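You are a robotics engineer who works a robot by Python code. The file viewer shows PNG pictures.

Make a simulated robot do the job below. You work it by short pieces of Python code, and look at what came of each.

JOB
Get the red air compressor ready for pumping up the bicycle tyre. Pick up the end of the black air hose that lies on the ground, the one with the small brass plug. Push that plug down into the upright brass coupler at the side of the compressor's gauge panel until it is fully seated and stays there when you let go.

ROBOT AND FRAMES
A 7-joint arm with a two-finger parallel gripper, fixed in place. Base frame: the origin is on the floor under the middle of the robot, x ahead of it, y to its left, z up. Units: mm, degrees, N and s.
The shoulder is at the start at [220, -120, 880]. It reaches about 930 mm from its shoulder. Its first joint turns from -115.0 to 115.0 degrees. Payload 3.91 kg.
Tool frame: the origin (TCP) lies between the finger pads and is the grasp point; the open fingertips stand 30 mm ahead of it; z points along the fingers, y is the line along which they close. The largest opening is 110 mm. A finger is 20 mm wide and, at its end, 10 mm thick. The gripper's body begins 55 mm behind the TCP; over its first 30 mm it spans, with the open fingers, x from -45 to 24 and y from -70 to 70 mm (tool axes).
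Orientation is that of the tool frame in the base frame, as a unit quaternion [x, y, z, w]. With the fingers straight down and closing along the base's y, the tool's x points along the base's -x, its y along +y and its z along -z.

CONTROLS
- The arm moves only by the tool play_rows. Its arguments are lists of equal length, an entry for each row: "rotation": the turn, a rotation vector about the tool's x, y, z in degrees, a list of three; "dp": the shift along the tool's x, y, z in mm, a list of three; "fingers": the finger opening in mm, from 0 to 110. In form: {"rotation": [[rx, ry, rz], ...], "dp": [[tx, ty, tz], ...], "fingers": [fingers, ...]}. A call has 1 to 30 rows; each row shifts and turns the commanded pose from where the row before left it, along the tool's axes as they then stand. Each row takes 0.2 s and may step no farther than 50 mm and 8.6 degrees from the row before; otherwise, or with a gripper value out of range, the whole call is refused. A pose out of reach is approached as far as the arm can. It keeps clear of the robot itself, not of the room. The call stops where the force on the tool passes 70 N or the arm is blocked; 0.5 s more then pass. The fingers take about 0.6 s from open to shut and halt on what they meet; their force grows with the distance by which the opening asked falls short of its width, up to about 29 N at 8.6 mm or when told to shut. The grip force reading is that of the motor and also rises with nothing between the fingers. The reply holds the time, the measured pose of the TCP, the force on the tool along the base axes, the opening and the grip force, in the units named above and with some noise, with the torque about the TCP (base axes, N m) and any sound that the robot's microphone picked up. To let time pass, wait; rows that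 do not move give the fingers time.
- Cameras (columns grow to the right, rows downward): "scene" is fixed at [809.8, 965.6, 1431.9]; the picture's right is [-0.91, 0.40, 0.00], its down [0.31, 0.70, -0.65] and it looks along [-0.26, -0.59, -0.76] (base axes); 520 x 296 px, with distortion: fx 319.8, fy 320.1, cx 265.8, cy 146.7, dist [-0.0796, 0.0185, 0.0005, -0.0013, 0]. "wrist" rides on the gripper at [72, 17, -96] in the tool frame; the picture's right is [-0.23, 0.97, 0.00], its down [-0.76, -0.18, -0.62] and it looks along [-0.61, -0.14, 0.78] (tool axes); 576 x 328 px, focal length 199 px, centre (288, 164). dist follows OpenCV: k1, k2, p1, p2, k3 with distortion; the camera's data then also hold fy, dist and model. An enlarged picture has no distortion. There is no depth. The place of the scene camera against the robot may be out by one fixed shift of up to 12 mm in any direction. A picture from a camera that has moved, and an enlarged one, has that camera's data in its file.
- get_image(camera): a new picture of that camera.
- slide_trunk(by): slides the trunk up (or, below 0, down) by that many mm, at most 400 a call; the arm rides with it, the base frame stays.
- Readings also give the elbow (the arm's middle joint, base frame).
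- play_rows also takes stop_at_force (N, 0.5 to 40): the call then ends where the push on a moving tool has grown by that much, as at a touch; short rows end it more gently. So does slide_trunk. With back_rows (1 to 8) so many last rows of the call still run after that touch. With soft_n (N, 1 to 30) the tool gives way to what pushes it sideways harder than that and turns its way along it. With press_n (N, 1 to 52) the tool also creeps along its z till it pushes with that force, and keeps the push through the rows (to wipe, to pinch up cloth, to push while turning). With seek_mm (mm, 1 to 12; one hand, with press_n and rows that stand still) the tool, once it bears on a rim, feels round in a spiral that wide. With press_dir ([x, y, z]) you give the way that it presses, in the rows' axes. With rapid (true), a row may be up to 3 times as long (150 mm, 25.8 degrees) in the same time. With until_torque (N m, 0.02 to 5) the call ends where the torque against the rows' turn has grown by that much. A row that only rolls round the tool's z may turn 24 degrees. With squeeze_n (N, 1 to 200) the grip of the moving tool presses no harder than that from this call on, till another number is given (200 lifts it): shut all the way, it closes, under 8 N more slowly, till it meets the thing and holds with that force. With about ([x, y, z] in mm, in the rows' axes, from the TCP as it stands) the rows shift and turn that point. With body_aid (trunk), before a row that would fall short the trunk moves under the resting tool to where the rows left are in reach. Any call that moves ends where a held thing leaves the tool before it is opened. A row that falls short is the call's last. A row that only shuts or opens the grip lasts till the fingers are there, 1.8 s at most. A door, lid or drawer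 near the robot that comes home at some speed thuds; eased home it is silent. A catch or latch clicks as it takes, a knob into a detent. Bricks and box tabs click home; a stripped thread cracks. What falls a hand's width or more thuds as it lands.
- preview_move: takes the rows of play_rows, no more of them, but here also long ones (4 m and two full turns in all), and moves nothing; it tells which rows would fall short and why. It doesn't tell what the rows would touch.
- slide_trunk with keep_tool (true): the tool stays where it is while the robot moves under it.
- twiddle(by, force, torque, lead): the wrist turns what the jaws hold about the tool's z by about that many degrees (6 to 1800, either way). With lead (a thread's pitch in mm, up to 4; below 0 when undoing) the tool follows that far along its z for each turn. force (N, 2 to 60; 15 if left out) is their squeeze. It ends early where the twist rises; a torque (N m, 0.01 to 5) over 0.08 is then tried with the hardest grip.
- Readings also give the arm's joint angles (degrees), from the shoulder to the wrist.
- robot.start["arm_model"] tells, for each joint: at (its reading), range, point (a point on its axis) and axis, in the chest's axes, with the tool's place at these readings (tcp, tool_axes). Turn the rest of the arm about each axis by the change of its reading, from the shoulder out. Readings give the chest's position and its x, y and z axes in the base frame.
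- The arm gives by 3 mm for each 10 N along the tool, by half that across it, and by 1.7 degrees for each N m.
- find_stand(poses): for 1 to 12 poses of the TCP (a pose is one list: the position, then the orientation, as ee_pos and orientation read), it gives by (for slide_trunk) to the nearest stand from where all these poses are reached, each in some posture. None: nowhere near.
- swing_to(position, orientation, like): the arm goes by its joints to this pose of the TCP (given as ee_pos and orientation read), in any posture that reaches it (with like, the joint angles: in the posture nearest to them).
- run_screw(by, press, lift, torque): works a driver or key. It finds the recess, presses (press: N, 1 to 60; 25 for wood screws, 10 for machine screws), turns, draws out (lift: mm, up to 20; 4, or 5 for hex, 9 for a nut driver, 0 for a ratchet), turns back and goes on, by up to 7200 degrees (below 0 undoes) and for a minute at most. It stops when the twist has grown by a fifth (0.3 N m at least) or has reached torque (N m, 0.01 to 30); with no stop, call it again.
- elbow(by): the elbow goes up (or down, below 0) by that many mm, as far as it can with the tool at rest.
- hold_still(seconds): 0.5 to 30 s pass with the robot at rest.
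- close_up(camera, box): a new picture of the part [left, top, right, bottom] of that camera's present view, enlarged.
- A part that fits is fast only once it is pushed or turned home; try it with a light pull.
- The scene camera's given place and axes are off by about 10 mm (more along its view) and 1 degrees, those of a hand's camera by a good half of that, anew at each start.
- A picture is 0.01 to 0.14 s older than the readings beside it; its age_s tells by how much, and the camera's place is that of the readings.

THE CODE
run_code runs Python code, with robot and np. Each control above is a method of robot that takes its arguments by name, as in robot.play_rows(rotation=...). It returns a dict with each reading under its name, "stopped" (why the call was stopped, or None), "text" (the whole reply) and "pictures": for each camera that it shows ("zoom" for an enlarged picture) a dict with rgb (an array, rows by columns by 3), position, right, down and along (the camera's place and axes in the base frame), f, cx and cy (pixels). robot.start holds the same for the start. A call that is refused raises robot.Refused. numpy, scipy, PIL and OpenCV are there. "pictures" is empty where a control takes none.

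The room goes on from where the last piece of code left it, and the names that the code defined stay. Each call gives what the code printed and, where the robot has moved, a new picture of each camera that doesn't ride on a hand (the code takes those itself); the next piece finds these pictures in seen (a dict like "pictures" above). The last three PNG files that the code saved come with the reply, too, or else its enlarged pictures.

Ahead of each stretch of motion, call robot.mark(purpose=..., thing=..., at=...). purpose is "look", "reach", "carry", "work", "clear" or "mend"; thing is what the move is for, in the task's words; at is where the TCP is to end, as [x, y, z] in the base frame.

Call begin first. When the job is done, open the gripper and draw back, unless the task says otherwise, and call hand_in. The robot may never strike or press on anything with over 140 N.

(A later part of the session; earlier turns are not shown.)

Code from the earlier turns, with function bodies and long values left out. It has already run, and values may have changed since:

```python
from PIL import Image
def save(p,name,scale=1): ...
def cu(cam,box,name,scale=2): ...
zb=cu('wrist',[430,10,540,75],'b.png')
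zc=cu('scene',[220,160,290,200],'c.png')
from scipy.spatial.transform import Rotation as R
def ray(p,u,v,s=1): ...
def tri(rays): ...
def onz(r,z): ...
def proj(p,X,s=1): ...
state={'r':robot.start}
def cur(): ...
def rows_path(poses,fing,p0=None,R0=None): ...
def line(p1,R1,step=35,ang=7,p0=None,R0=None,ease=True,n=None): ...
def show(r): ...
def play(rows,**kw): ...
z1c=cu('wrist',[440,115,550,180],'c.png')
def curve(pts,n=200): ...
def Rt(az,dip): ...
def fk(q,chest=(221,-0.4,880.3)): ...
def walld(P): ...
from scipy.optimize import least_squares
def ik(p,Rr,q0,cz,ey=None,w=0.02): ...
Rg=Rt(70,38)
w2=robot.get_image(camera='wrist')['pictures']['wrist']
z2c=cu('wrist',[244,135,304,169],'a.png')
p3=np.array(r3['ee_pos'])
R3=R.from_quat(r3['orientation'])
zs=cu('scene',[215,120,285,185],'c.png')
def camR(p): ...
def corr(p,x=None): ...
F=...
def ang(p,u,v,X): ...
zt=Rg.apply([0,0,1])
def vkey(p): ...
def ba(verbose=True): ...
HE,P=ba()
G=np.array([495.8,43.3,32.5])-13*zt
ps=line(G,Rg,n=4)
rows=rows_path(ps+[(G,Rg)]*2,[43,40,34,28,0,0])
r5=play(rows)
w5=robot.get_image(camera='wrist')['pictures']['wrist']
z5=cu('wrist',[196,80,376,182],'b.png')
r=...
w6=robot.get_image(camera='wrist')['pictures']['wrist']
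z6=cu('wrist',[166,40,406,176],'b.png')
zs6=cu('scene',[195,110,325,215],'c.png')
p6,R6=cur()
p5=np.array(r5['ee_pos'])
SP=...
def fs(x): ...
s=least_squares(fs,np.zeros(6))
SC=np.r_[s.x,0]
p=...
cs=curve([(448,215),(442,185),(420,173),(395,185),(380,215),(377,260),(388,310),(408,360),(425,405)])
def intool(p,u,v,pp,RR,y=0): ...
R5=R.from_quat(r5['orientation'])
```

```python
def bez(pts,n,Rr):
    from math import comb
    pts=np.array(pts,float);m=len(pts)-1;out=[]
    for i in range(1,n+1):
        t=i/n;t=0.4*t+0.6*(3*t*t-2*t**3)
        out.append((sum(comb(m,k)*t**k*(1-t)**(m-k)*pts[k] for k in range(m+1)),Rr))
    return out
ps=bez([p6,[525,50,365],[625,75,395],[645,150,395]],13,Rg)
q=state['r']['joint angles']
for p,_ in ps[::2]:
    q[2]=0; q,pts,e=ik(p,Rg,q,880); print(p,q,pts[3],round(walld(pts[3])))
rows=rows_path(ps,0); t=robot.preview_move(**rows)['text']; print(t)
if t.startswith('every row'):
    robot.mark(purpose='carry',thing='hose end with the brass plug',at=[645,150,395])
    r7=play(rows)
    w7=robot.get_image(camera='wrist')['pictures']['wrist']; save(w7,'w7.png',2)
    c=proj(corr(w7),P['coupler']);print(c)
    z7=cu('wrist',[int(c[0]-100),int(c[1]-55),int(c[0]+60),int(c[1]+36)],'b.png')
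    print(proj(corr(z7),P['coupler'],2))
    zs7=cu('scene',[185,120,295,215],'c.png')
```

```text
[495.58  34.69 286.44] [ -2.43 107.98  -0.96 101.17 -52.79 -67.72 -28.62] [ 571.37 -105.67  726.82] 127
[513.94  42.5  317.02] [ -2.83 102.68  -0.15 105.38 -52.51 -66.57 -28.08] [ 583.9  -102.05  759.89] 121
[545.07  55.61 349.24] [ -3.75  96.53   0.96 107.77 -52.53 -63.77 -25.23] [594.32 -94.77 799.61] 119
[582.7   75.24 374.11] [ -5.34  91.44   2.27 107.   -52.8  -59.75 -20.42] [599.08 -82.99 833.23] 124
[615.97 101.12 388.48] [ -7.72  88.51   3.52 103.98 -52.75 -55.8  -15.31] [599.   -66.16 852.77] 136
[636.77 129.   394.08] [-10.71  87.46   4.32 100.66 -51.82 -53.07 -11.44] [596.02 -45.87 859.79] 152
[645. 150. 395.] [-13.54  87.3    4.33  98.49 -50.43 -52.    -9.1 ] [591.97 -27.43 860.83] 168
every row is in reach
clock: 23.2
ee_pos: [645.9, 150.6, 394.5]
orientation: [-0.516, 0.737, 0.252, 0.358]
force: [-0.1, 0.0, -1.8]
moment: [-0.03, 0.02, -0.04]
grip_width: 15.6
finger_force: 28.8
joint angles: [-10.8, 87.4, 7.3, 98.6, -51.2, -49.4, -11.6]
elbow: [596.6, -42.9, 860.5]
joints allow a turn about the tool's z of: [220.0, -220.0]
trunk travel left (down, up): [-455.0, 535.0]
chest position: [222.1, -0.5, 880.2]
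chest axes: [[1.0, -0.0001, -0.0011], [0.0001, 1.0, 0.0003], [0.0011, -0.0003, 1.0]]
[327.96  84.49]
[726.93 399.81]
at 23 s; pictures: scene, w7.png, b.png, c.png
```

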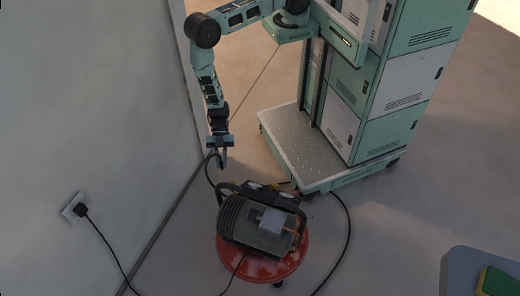

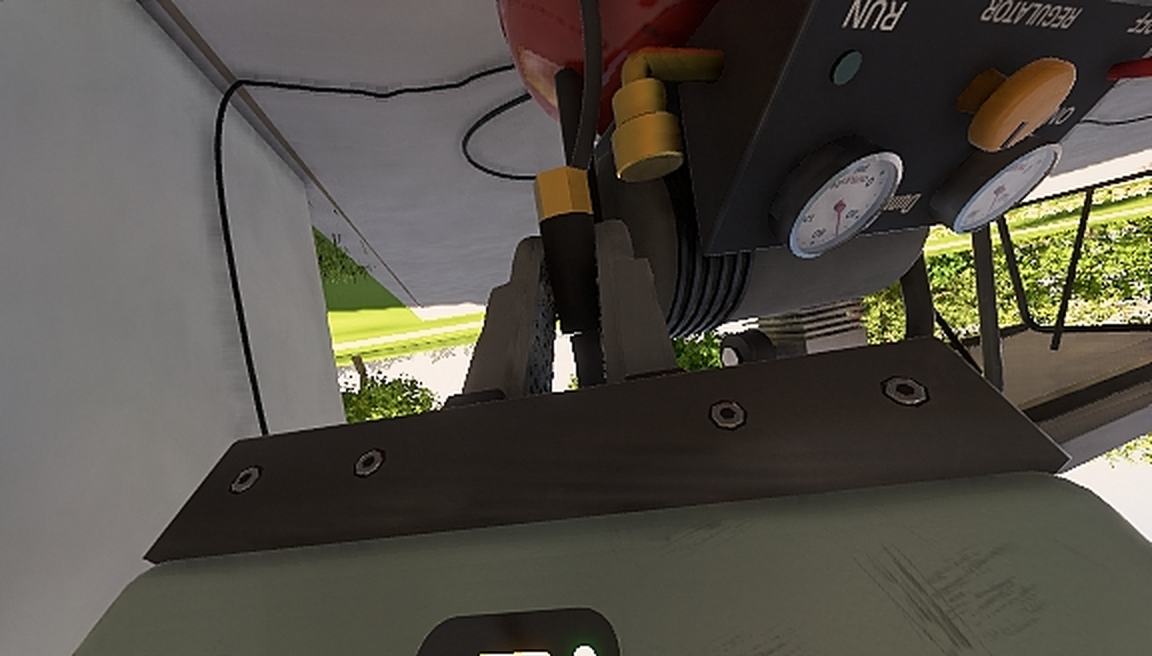

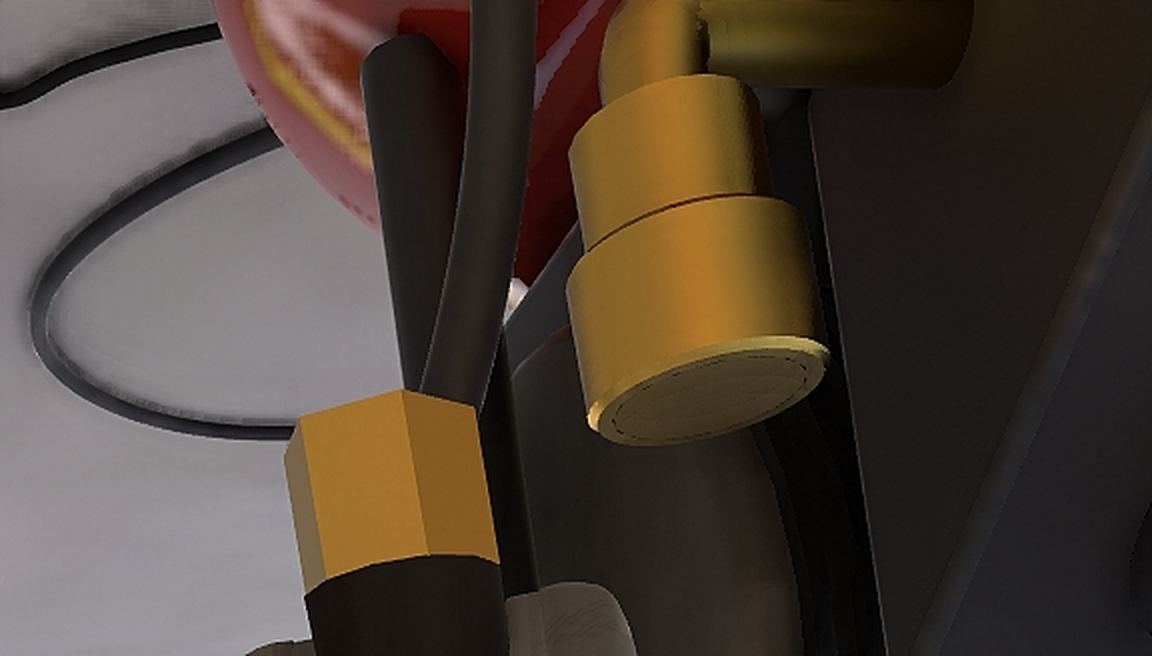

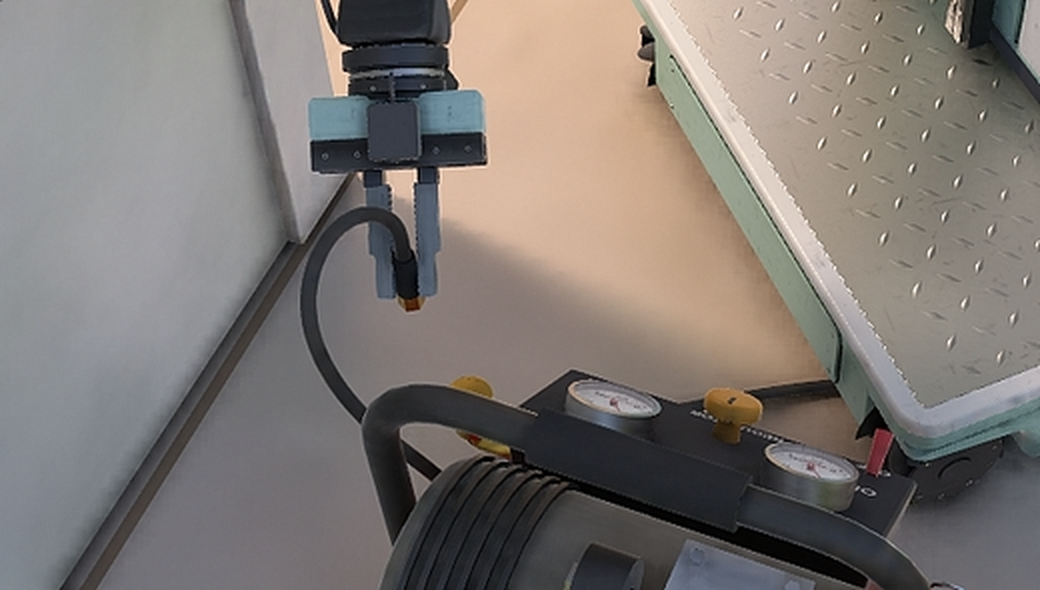

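```python
F['coupler'].append((z7,712,392,.08)); F['led'].append((w7,847,68,.25))
F['hexc'].append((z5,557,27,.15));F['hexc2'].append((z5,622,43,.15));F['sleevetop'].append((z5,604,548,.2))
HE,P=ba()
def width(p,a,b,X):
    o,d1=ray(corr(p),*a,2);_,d2=ray(corr(p),*b,2); an=np.arccos(d1@d2); return an, 2*np.sin(an/2)*np.linalg.norm(X-o),np.linalg.norm(X-o)
print(width(z7,(586,422),(831,354),P['coupler']),width(z2c,(436,548),(693,505),P['coupler']))
p7,R7=cur()
print(tri([ray(corr(z7),712,392,2),ray(corr(z2c),566,537,2)]),tri([ray(corr(z7),712,392,2),ray(corr(z1c),510,507,2)]))
ax=(P['sleevetop']-P['hextop']);ax/=np.linalg.norm(ax); end=P['hextop']-ax*P['hextop'][2]/ax[2]
print(ax,end,R5.inv().apply(end-p5))
```

```text
cost 18.55432931804912 [-0.39  7.21  1.78 -0.15  0.31 -0.27  0.22  9.8   1.16 30.03] [0.58 0.66 1.65 0.16 0.21 0.15 0.55 0.27 0.36 0.67]
[[ 0.11 -0.25 -0.3   0.09  0.08 -0.05]
 [-0.19  0.59  0.32 -0.11 -0.05  0.05]
 [-0.23 -0.21  0.02  0.05 -0.05  0.  ]
 [ 0.15  0.07  0.03 -0.01  0.01  0.  ]
 [-0.16  0.15  0.25 -0.04 -0.02 -0.  ]
 [ 0.46 -0.13 -0.23  0.02  0.03  0.02]
 [ 0.04 -0.12 -0.05  0.01  0.01 -0.03]]
coupler [635.9  236.27 334.  ] [0.88 1.89 0.98] [2.8, 2.6, 1.3, 0.2]
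hexc [488.7  36.5  -0.2] [0.83 1.55 0.79] [0.5, 1.2, 1.0, 0.3]
sleevetop [495.4   42.7   49.84] [0.79 1.42 0.61] [0.3, 2.3, 1.0, 1.3]
door [ 601.61 -266.08    0.08] [4.1  4.51 1.99] [0.7, 0.7]
panel [558.67 215.87 292.15] [1.96 3.22 2.54] [1.8, 1.0, 1.2]
pipe [602.53 270.29 284.43] [2.12 4.   1.83] [2.4, 2.4]
led [553.52 248.9  317.97] [1.17 2.74 1.69] [3.3, 0.9, 2.6, 1.2]
leg [585.03 233.57  46.44] [ 4.7   7.08 14.64] [0.4, 0.4]
hextop [494.56  42.32  12.38] [0.96 1.74 0.91] [0.5, 1.9, 1.5]
hexc2 [485.91  45.     0.05] [0.81 1.62 0.79] [0.6, 1.1, 1.3, 0.4]
(np.float64(0.1553955344484416), np.float64(32.53091354357902), np.float64(209.5534336860805)) (np.float64(0.06755234301622545), np.float64(31.53457704487565), np.float64(466.9056966107688))
(array([635.5, 235.5, 334.6]), [0.7, 0.7]) (array([636.7, 240.4, 331.7]), [0.7, 0.7])
[0.02 0.01 1.  ] [494.28  42.2    0.  ] [25.76  0.46 32.96]
at 23 s; pictures: none, as the robot has not moved
```

```python
zs7b=cu('scene',[210,152,255,198],'a.png',4)
print(zs7b['f'],zs7b['rgb'].shape)
Tend=np.array([25.3,0,33.5]); Tax=R5.inv().apply([0,0,1])
for h in (0,12.4,50): print(h,proj(corr(zs7b,SC),p7+R7.apply(Tend+h*Tax),4))
print(proj(corr(zs7b,SC),P['coupler'],4))
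z7p=cu('wrist',[196,78,376,180],'b.png')
for h in (0,12.4,50): print(h,proj(corr(z7p),p7+R7.apply(Tend+h*Tax),2))
```

```text
2047.5 (295, 520, 3)
0 [779.93 407.08]
12.4 [772.11 361.32]
50 [747.71 218.49]
[1022.95  803.44]
0 [524.93  70.7 ]
12.4 [545.64 190.01]
50 [608.42 551.83]
at 23 s; pictures: b.png
```

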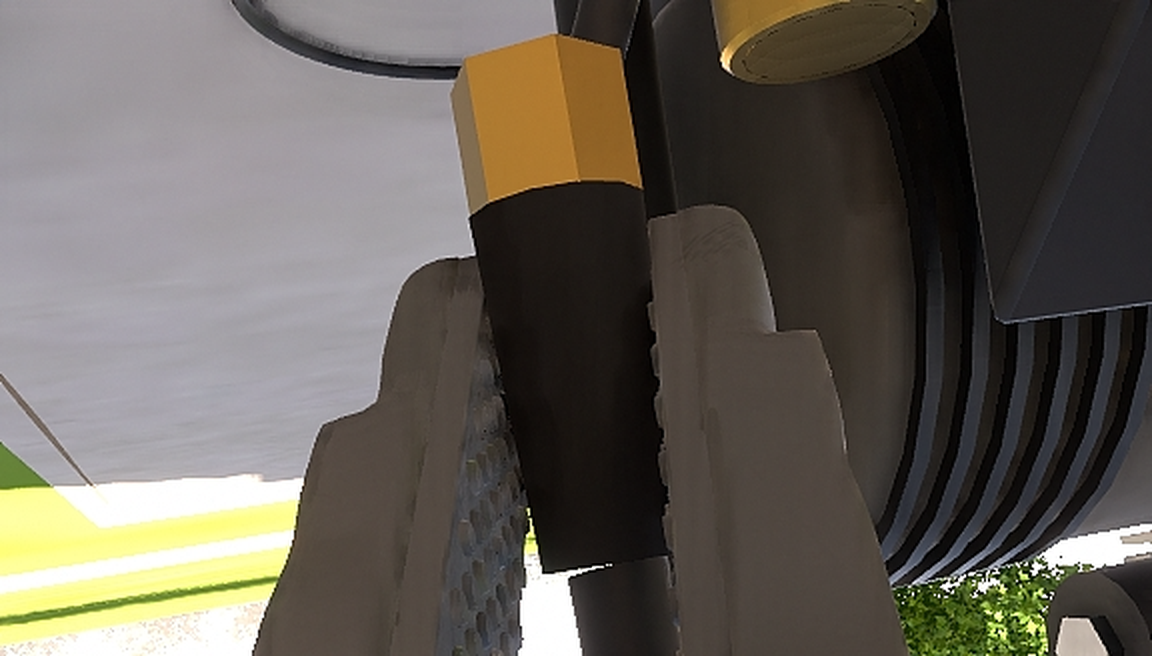

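```python
from PIL import ImageDraw
def circ(C,ax,r,n=28):
    ax=np.array(ax,float);u=np.cross(ax,[1,0,0]);u/=np.linalg.norm(u);v=np.cross(ax,u)
    return [C+r*(np.cos(t)*u+np.sin(t)*v) for t in np.linspace(0,2*np.pi,n,endpoint=False)]
def overlay(p,pc,name,s,circs,crop=None,gam=1):
    a=(255*(np.asarray(p['rgb'])/255.)**gam).astype(np.uint8)
    im=Image.fromarray(a); im=im.resize((im.width*s,im.height*s),Image.LANCZOS); d=ImageDraw.Draw(im)
    for C,ax,r,col in circs:
        for X in circ(C,ax,r)+[C]:
            u,v=proj(pc,X,s); d.ellipse([u-1.3,v-1.3,u+1.3,v+1.3],fill=col)
    if crop: im=im.crop(crop)
    im.save(name)
def plugc(p,Rr): return [(p+Rr.apply(Tend+h*Tax),Rr.apply(Tax),r,c) for h,r,c in ((0,9,'lime'),(13,9,'cyan'),(51,6.5,'red'))]
CP=P['coupler'].copy()
cc=[(CP,[0,0,1],16,'blue'),(CP,[0,0,1],13,'red')]
overlay(zs7b,corr(zs7b,SC),'a.png',4,plugc(p7,R7)+cc,crop=(450,50,1350,950),gam=.6)
overlay(z7,corr(z7),'b.png',2,plugc(p7,R7)+cc)
```

```text
at 23 s; pictures: a.png, b.png
```

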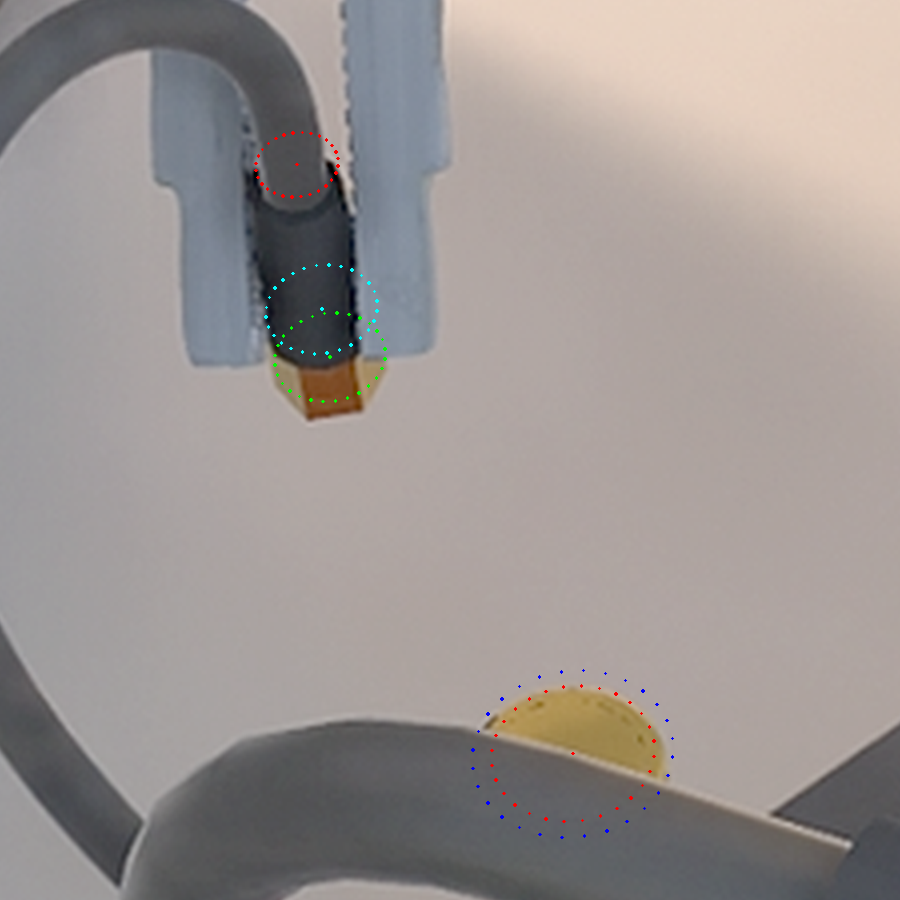

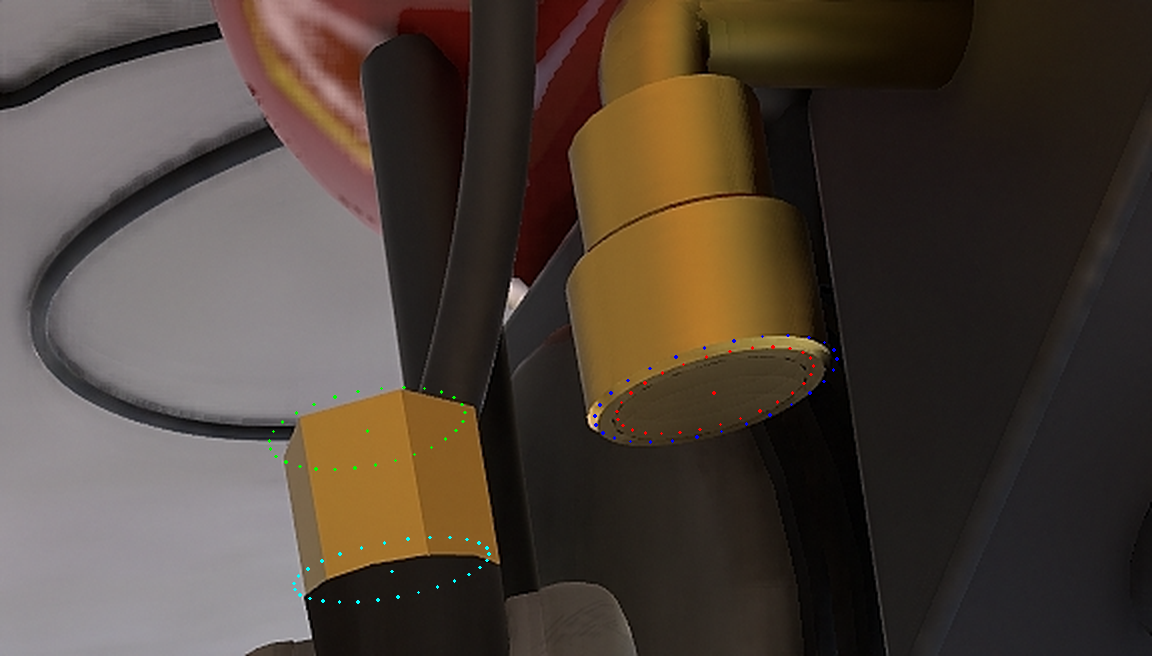

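```python
Tend=np.array([25.3,1.1,33.5]); Tax=R5.inv().apply([0,0,1])+np.array([0,-0.02,0]); Tax/=np.linalg.norm(Tax)
a=Rg.apply(Tax); Ri=R.from_rotvec(np.cross(a,[0,0,1]))*Rg; print(a,Ri.apply(Tax))
CP=np.array([636.1,236.3,334.])
A=CP+[0,0,7]-Ri.apply(Tend); print(A)
ps=bez([p7,[642,200,396],A+[0,0,10],A],8,Ri)
robot.mark(purpose='carry',thing='hose end with the brass plug',at=A.round().tolist())
r8=play(rows_path(ps,0)); p8,R8=cur()
w8=robot.get_image(camera='wrist')['pictures']['wrist']; save(w8,'w8.png',2)
z8=robot.close_up(camera='wrist',box=[186,28,366,130])['pictures']['zoom']
zs8=robot.close_up(camera='scene',box=[210,160,255,206])['pictures']['zoom']
cc=[(CP,[0,0,1],16,'blue'),(CP,[0,0,1],13,'red')]
overlay(zs8,corr(zs8,SC),'a.png',4,plugc(p8,R8)+cc,crop=(550,50,1450,950),gam=.6)
overlay(z8,corr(z8),'b.png',2,plugc(p8,R8)+cc)
print(p8+R8.apply(Tend))
```

```text
[ 0.02 -0.01  1.  ] [ 0. -0.  1.]
[632.57 226.11 381.59]
clock: 25.0
ee_pos: [631.5, 227.3, 381.3]
orientation: [-0.52, 0.733, 0.242, 0.364]
force: [0.2, -0.8, -0.6]
moment: [0.02, 0.05, -0.01]
grip_width: 15.6
finger_force: 29.6
joint angles: [-18.8, 89.8, 11.0, 93.9, -40.9, -46.6, -15.4]
elbow: [580.7, 10.9, 844.2]
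joints allow a turn about the tool's z of: [160.0, -230.0]
trunk travel left (down, up): [-455.0, 535.0]
chest position: [222.1, -0.4, 880.2]
chest axes: [[1.0, 0.0, -0.0011], [0.0, 1.0, 0.0001], [0.0011, -0.0001, 1.0]]
[635.04 237.42 340.7 ]
at 25 s; pictures: scene, w8.png, a.png, b.png
```

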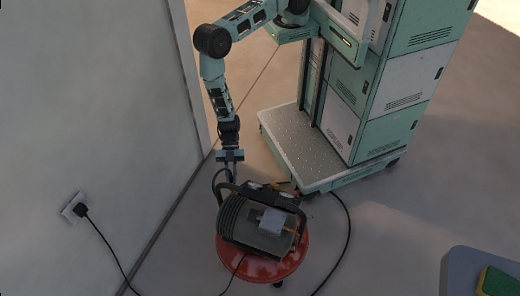

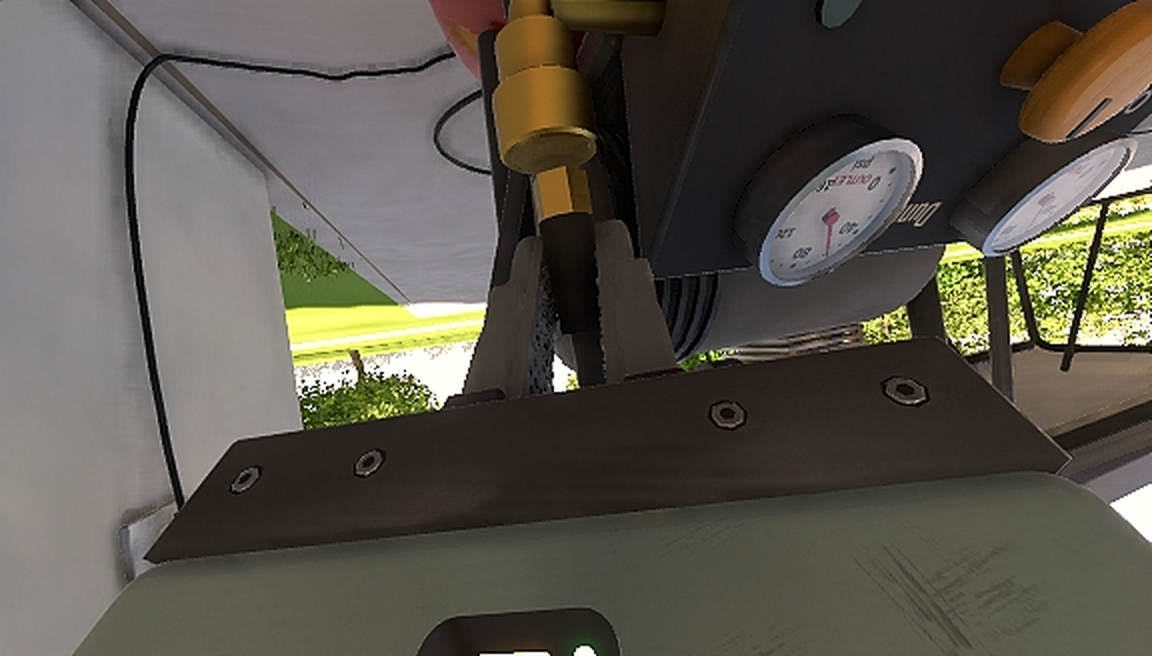

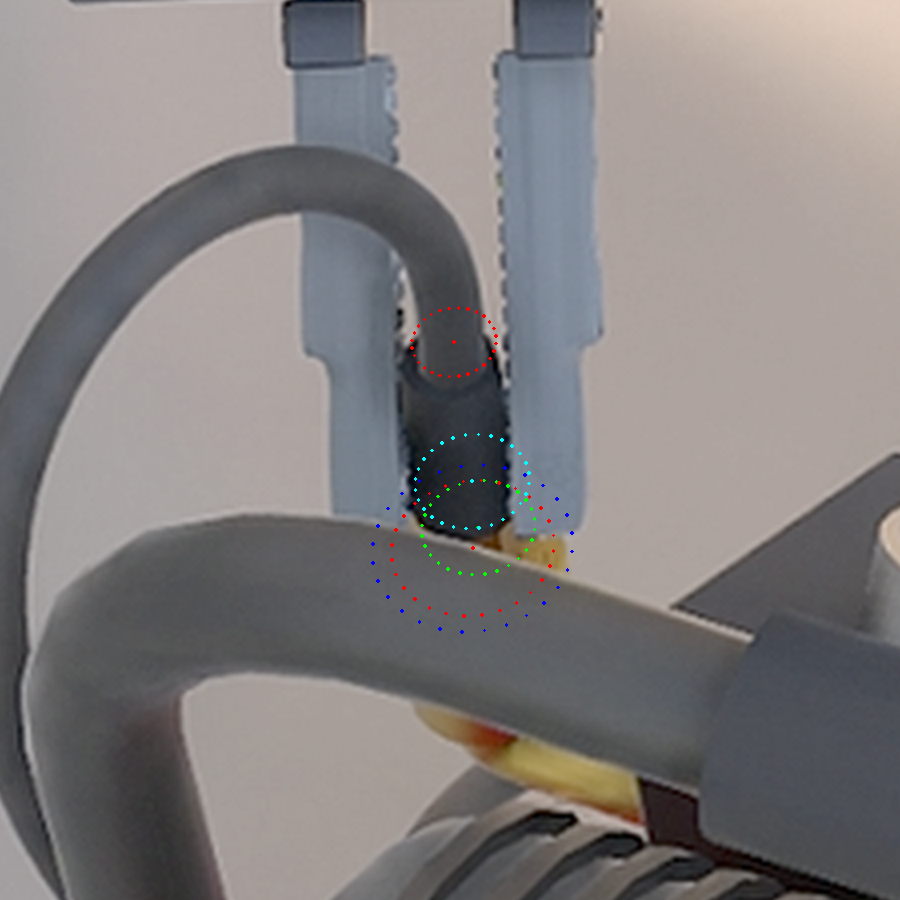

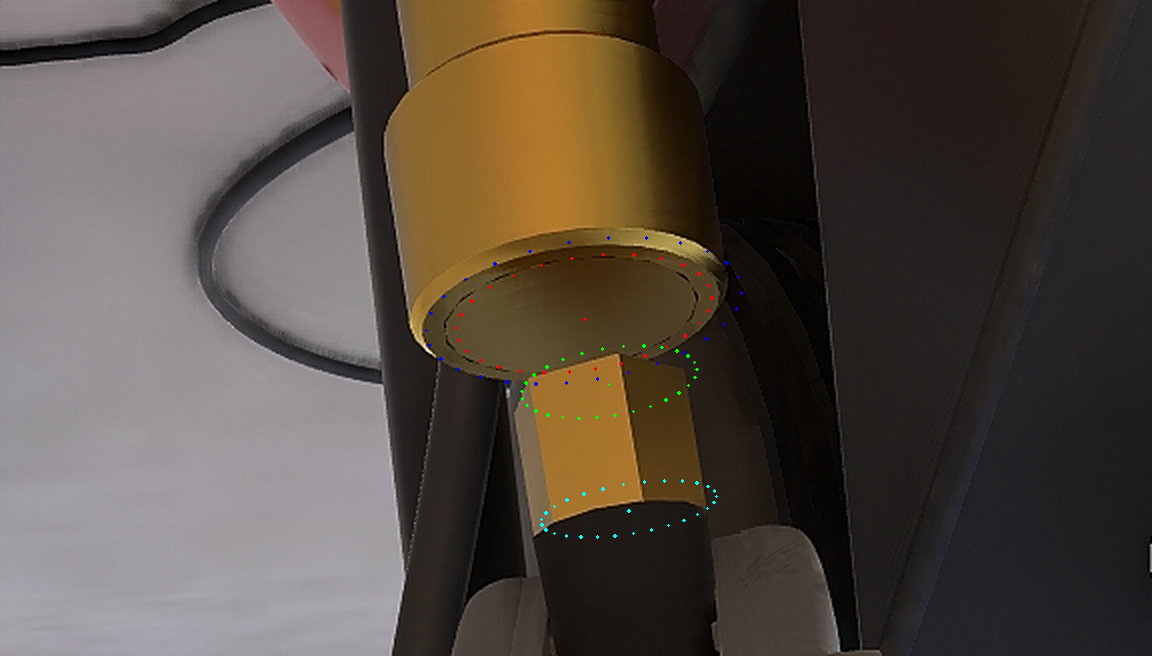

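```python
B=p8+[1.5,-1.2,0]
robot.mark(purpose='work',thing='brass plug into the coupler',at=(B+[0,0,-21]).round().tolist())
ps=[(B+[0,0,-d],Ri) for d in (1.5,3.5,5.5,7.5,9.5,11.5,13.5,15.5,17.5,19.5,21)]
r9=play(rows_path(ps,0),stop_at_force=8); p9,R9=cur()
print(p9+R9.apply(Tend))
z9=cu('wrist',[176,55,396,180],'b.png')
```

```text
clock: 26.8
ee_pos: [634.1, 224.2, 376.9]
orientation: [-0.518, 0.733, 0.247, 0.365]
force: [-3.6, -1.7, 2.2]
moment: [0.07, 0.15, -0.01]
grip_width: 15.6
finger_force: 29.2
joint angles: [-18.2, 90.9, 11.0, 92.7, -42.2, -46.9, -14.7]
elbow: [578.2, 7.6, 836.1]
joints allow a turn about the tool's z of: [160.0, -220.0]
trunk travel left (down, up): [-455.0, 535.0]
chest position: [221.9, -0.5, 880.2]
chest axes: [[1.0, -0.0001, -0.001], [0.0001, 1.0, 0.0002], [0.001, -0.0002, 1.0]]
heard: snap
stopped in row 6: the force on the tool changed by as much as was asked; the commanded pose now lies on the row's line, as far along as the tool got
[637.44 234.72 336.38]
at 27 s; pictures: scene, b.png
```

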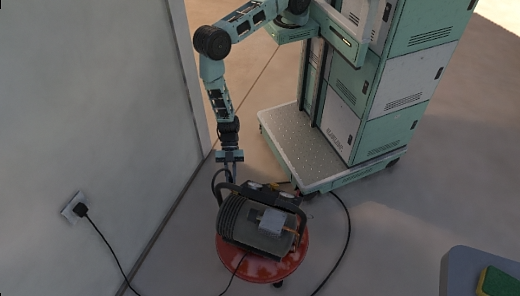

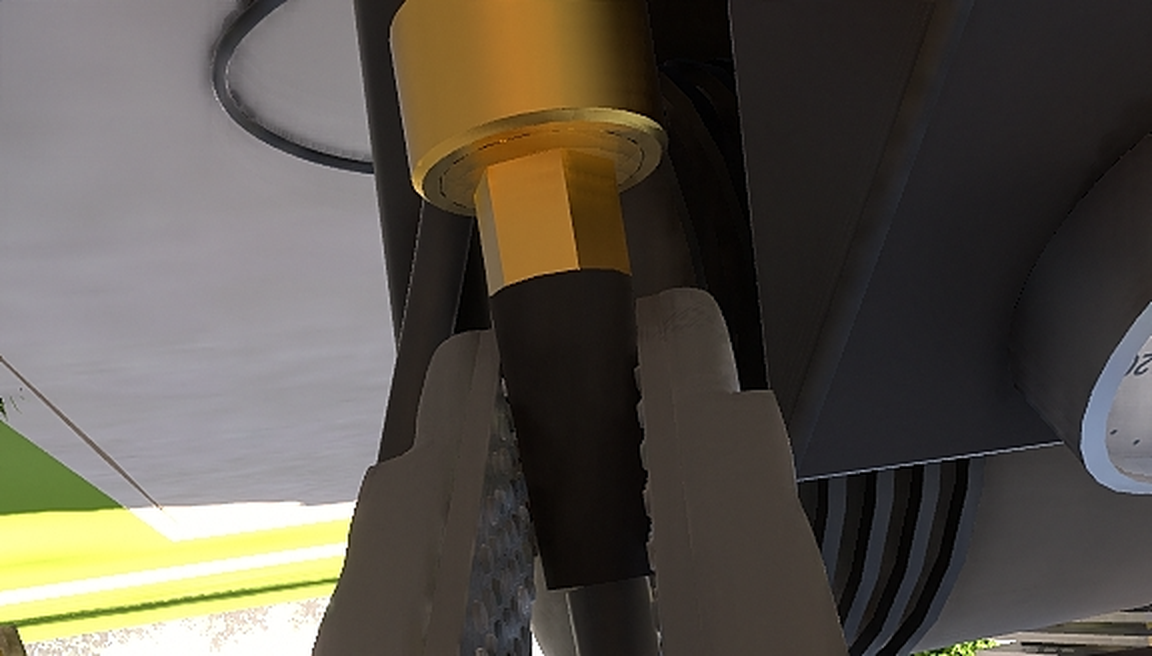

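```python
robot.mark(purpose='work',thing='brass plug into the coupler',at=(p9+[0,0,-12]).round().tolist())
ps=[(p9+[-0.4,-0.2,-d],R9) for d in np.arange(1.5,16.6,1.5)]
r10=play(rows_path(ps,0),stop_at_force=27); p10,R10=cur()
print(p10+R10.apply(Tend))
z10=cu('wrist',[176,55,396,180],'b.png')
```

```text
clock: 28.9
ee_pos: [634.1, 224.1, 376.6]
orientation: [-0.516, 0.732, 0.248, 0.37]
force: [-1.9, 0.3, 1.9]
moment: [0.15, -0.04, -0.04]
grip_width: 15.6
finger_force: 29.1
joint angles: [-17.9, 91.2, 11.1, 92.7, -42.4, -47.6, -14.9]
elbow: [577.2, 4.3, 834.6]
joints allow a turn about the tool's z of: [160.0, -220.0]
trunk travel left (down, up): [-455.0, 535.0]
chest position: [222.0, -0.4, 879.9]
chest axes: [[1.0, 0.0001, -0.001], [-0.0001, 1.0, 0.0002], [0.001, -0.0002, 1.0]]
stopped in row 8: the force on the tool changed by as much as was asked; the commanded pose now lies on the row's line, as far along as the tool got
[637.73 234.96 336.2 ]
at 29 s; pictures: scene, b.png
```

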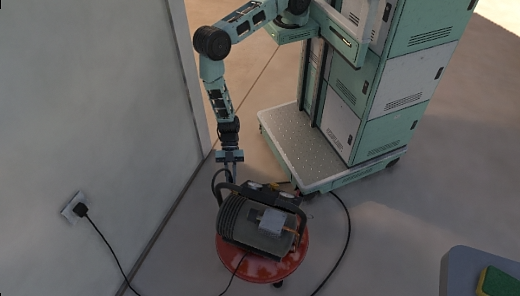

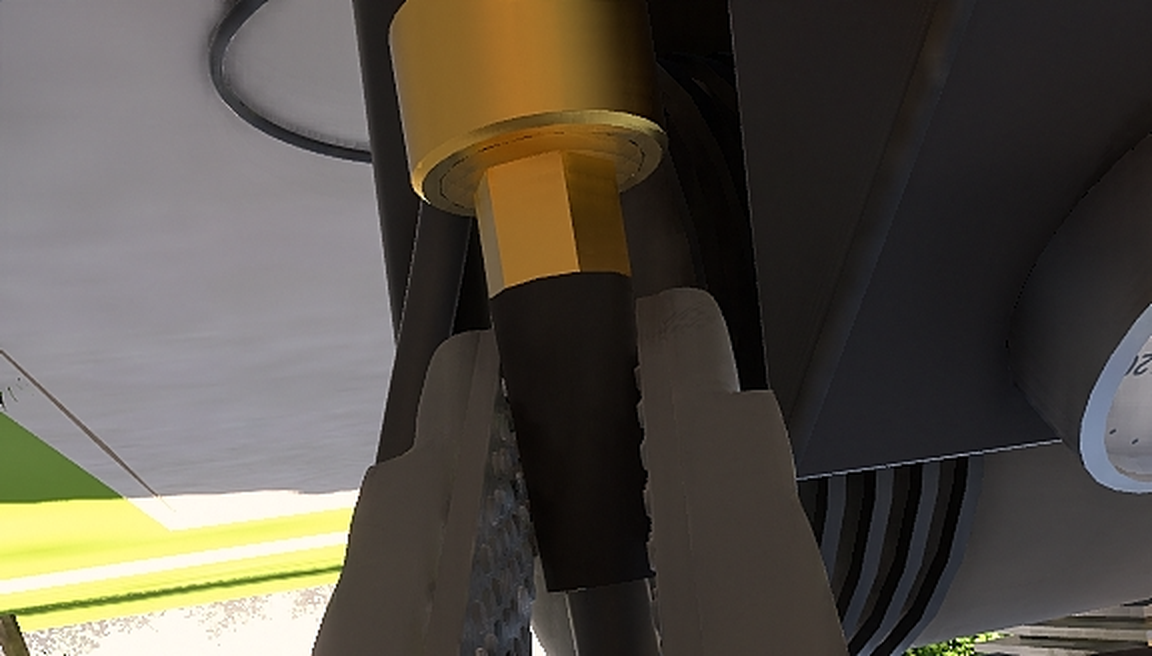

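```python
z10b=cu('wrist',[243,68,313,108],'a.png')
robot.mark(purpose='work',thing='brass plug, light pull to check that it holds',at=(p10+[0,0,3]).round().tolist())
ps=[(p10+[0,0,d],R10) for d in (1,2,3,3,3,3)]
r11=play(rows_path(ps,0),stop_at_force=12); p11,R11=cur()
print(p11+R11.apply(Tend))
z11b=cu('wrist',[243,68,313,108],'b.png')
```

```text
clock: 30.3
ee_pos: [634.0, 224.3, 376.7]
orientation: [-0.518, 0.733, 0.244, 0.367]
force: [-0.6, -1.3, -10.0]
mean force: [0.11, -0.46, -9.5]
moment: [0.04, 0.07, -0.06]
grip_width: 15.6
finger_force: 29.3
joint angles: [-18.3, 90.9, 10.9, 92.9, -41.6, -47.1, -15.2]
elbow: [579.1, 4.3, 833.3]
joints allow a turn about the tool's z of: [160.0, -220.0]
trunk travel left (down, up): [-455.0, 535.0]
chest position: [222.3, -0.4, 880.1]
chest axes: [[1.0, 0.0, -0.0014], [0.0, 1.0, 0.0001], [0.0014, -0.0001, 1.0]]
[637.62 234.72 336.18]
at 30 s; pictures: scene, a.png, b.png
```

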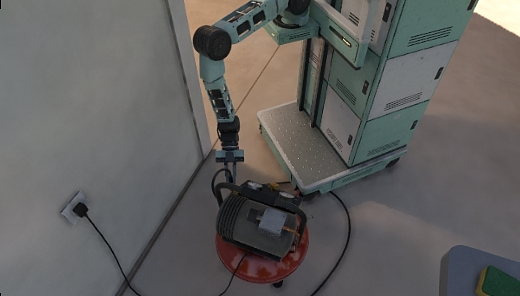

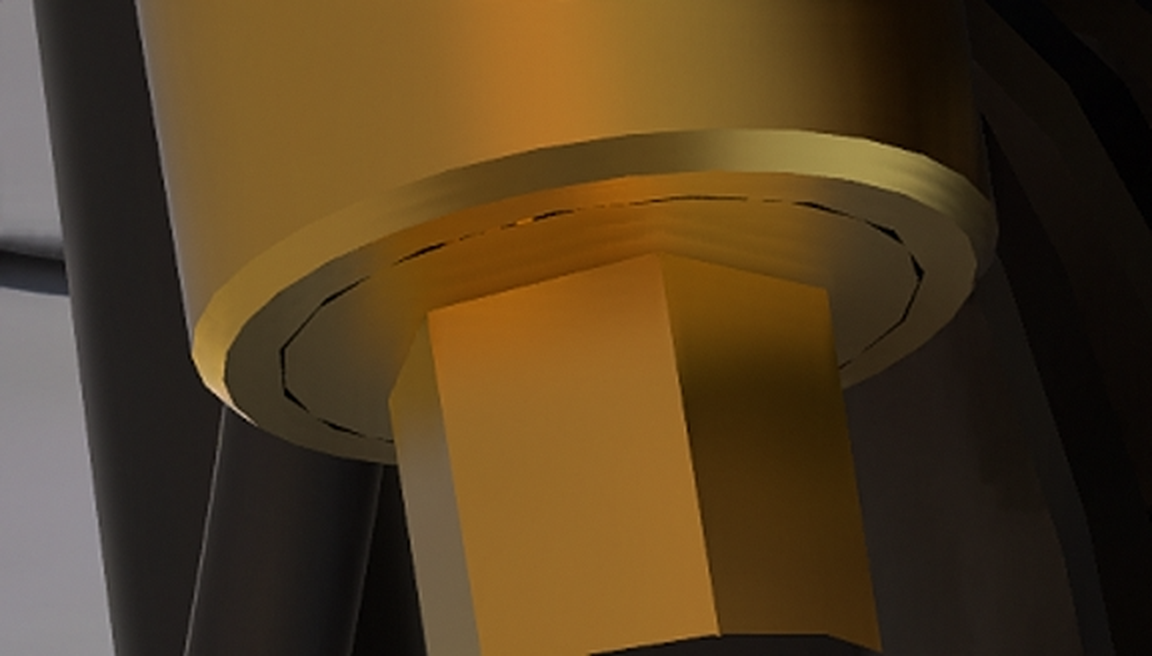

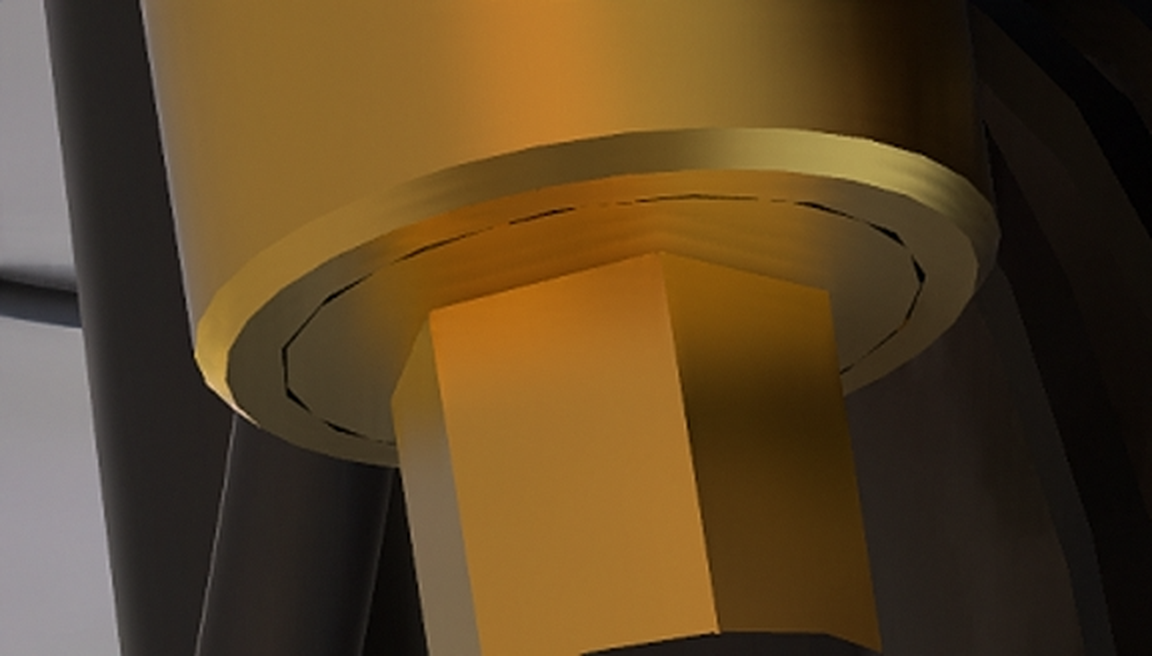

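```python
zt=R11.apply([0,0,1])
E=p11-130*zt
robot.mark(purpose='clear',thing='brass plug in the coupler',at=E.round().tolist())
back=rows_path(line(E,R11,step=28),44)
dn=R11.inv().apply([0,0,-2]).tolist()
rows=dict(rotation=[[0,0,0]]*2+back['rotation'],dp=[dn,[0,0,0]]+back['dp'],fingers=[0,44]+back['fingers'])
q=list(r11['joint angles']);q[2]=5;q,pts,e=ik(E,R11,q,880);print(E,pts[3],walld(pts[3]),walld(pts[5]))
print(robot.preview_move(**rows)['text'])
r12=play(rows)
w12=robot.get_image(camera='wrist')['pictures']['wrist']; save(w12,'w12.png',2)
c=proj(corr(w12),CP+[0,0,15]);print(c)
t=max(0,int(c[1]-40))
z12=cu('wrist',[int(c[0]-70),t,int(c[0]+70),t+80],'b.png')
zs12=cu('scene',[190,135,330,235],'c.png')
```

```text
[596.91 128.36 456.19] [592.99 -37.33 917.43] 160.69641243824688 209.11772624318365
every row is in reach
clock: 33.0
ee_pos: [595.5, 129.6, 455.2]
orientation: [-0.518, 0.734, 0.245, 0.366]
force: [0.1, 0.3, -0.2]
moment: [0.0, -0.02, 0.02]
grip_width: 43.7
finger_force: 0.0
joint angles: [-10.2, 78.9, 6.3, 116.4, -45.5, -56.9, -20.8]
elbow: [595.9, -49.8, 916.2]
joints allow a turn about the tool's z of: [220.0, -230.0]
trunk travel left (down, up): [-455.0, 535.0]
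chest position: [222.0, -0.6, 880.2]
chest axes: [[1.0, 0.0, -0.0011], [0.0, 1.0, 0.0003], [0.0011, -0.0003, 1.0]]
[285.81  64.61]
at 33 s; pictures: scene, w12.png, b.png, c.png
```

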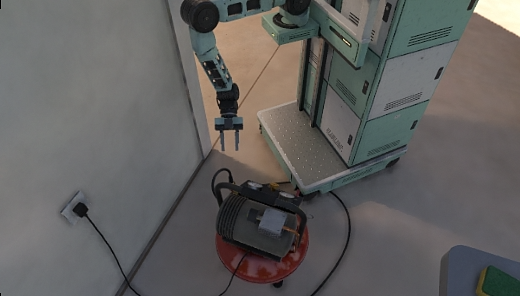

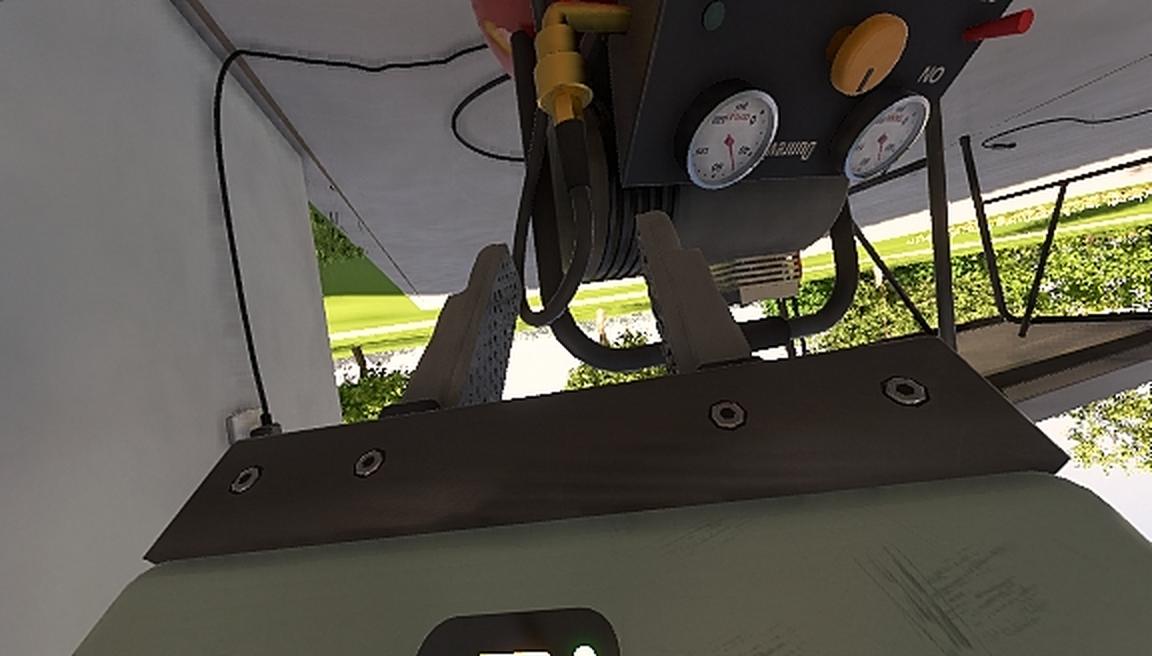

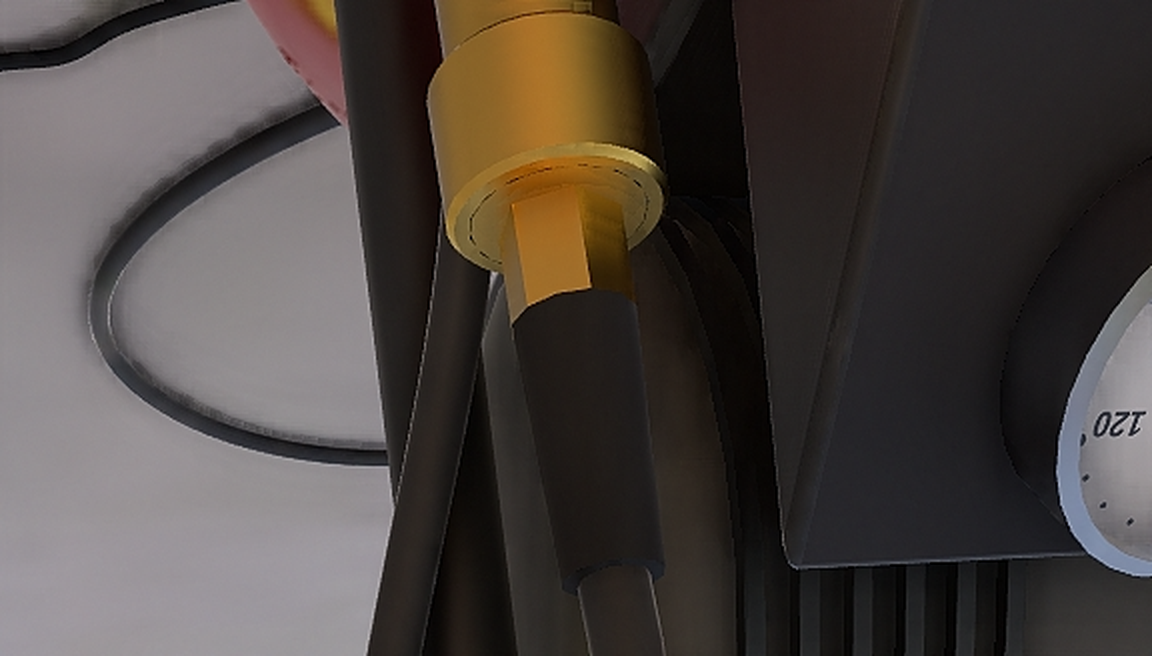

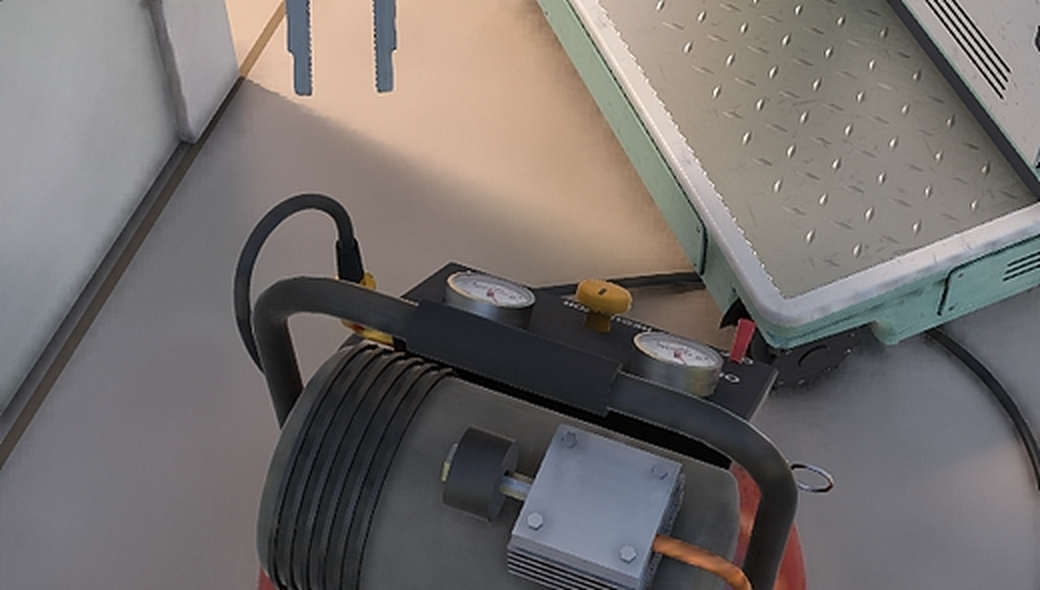

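Request:
hand_in()

```text
Handed in.
```

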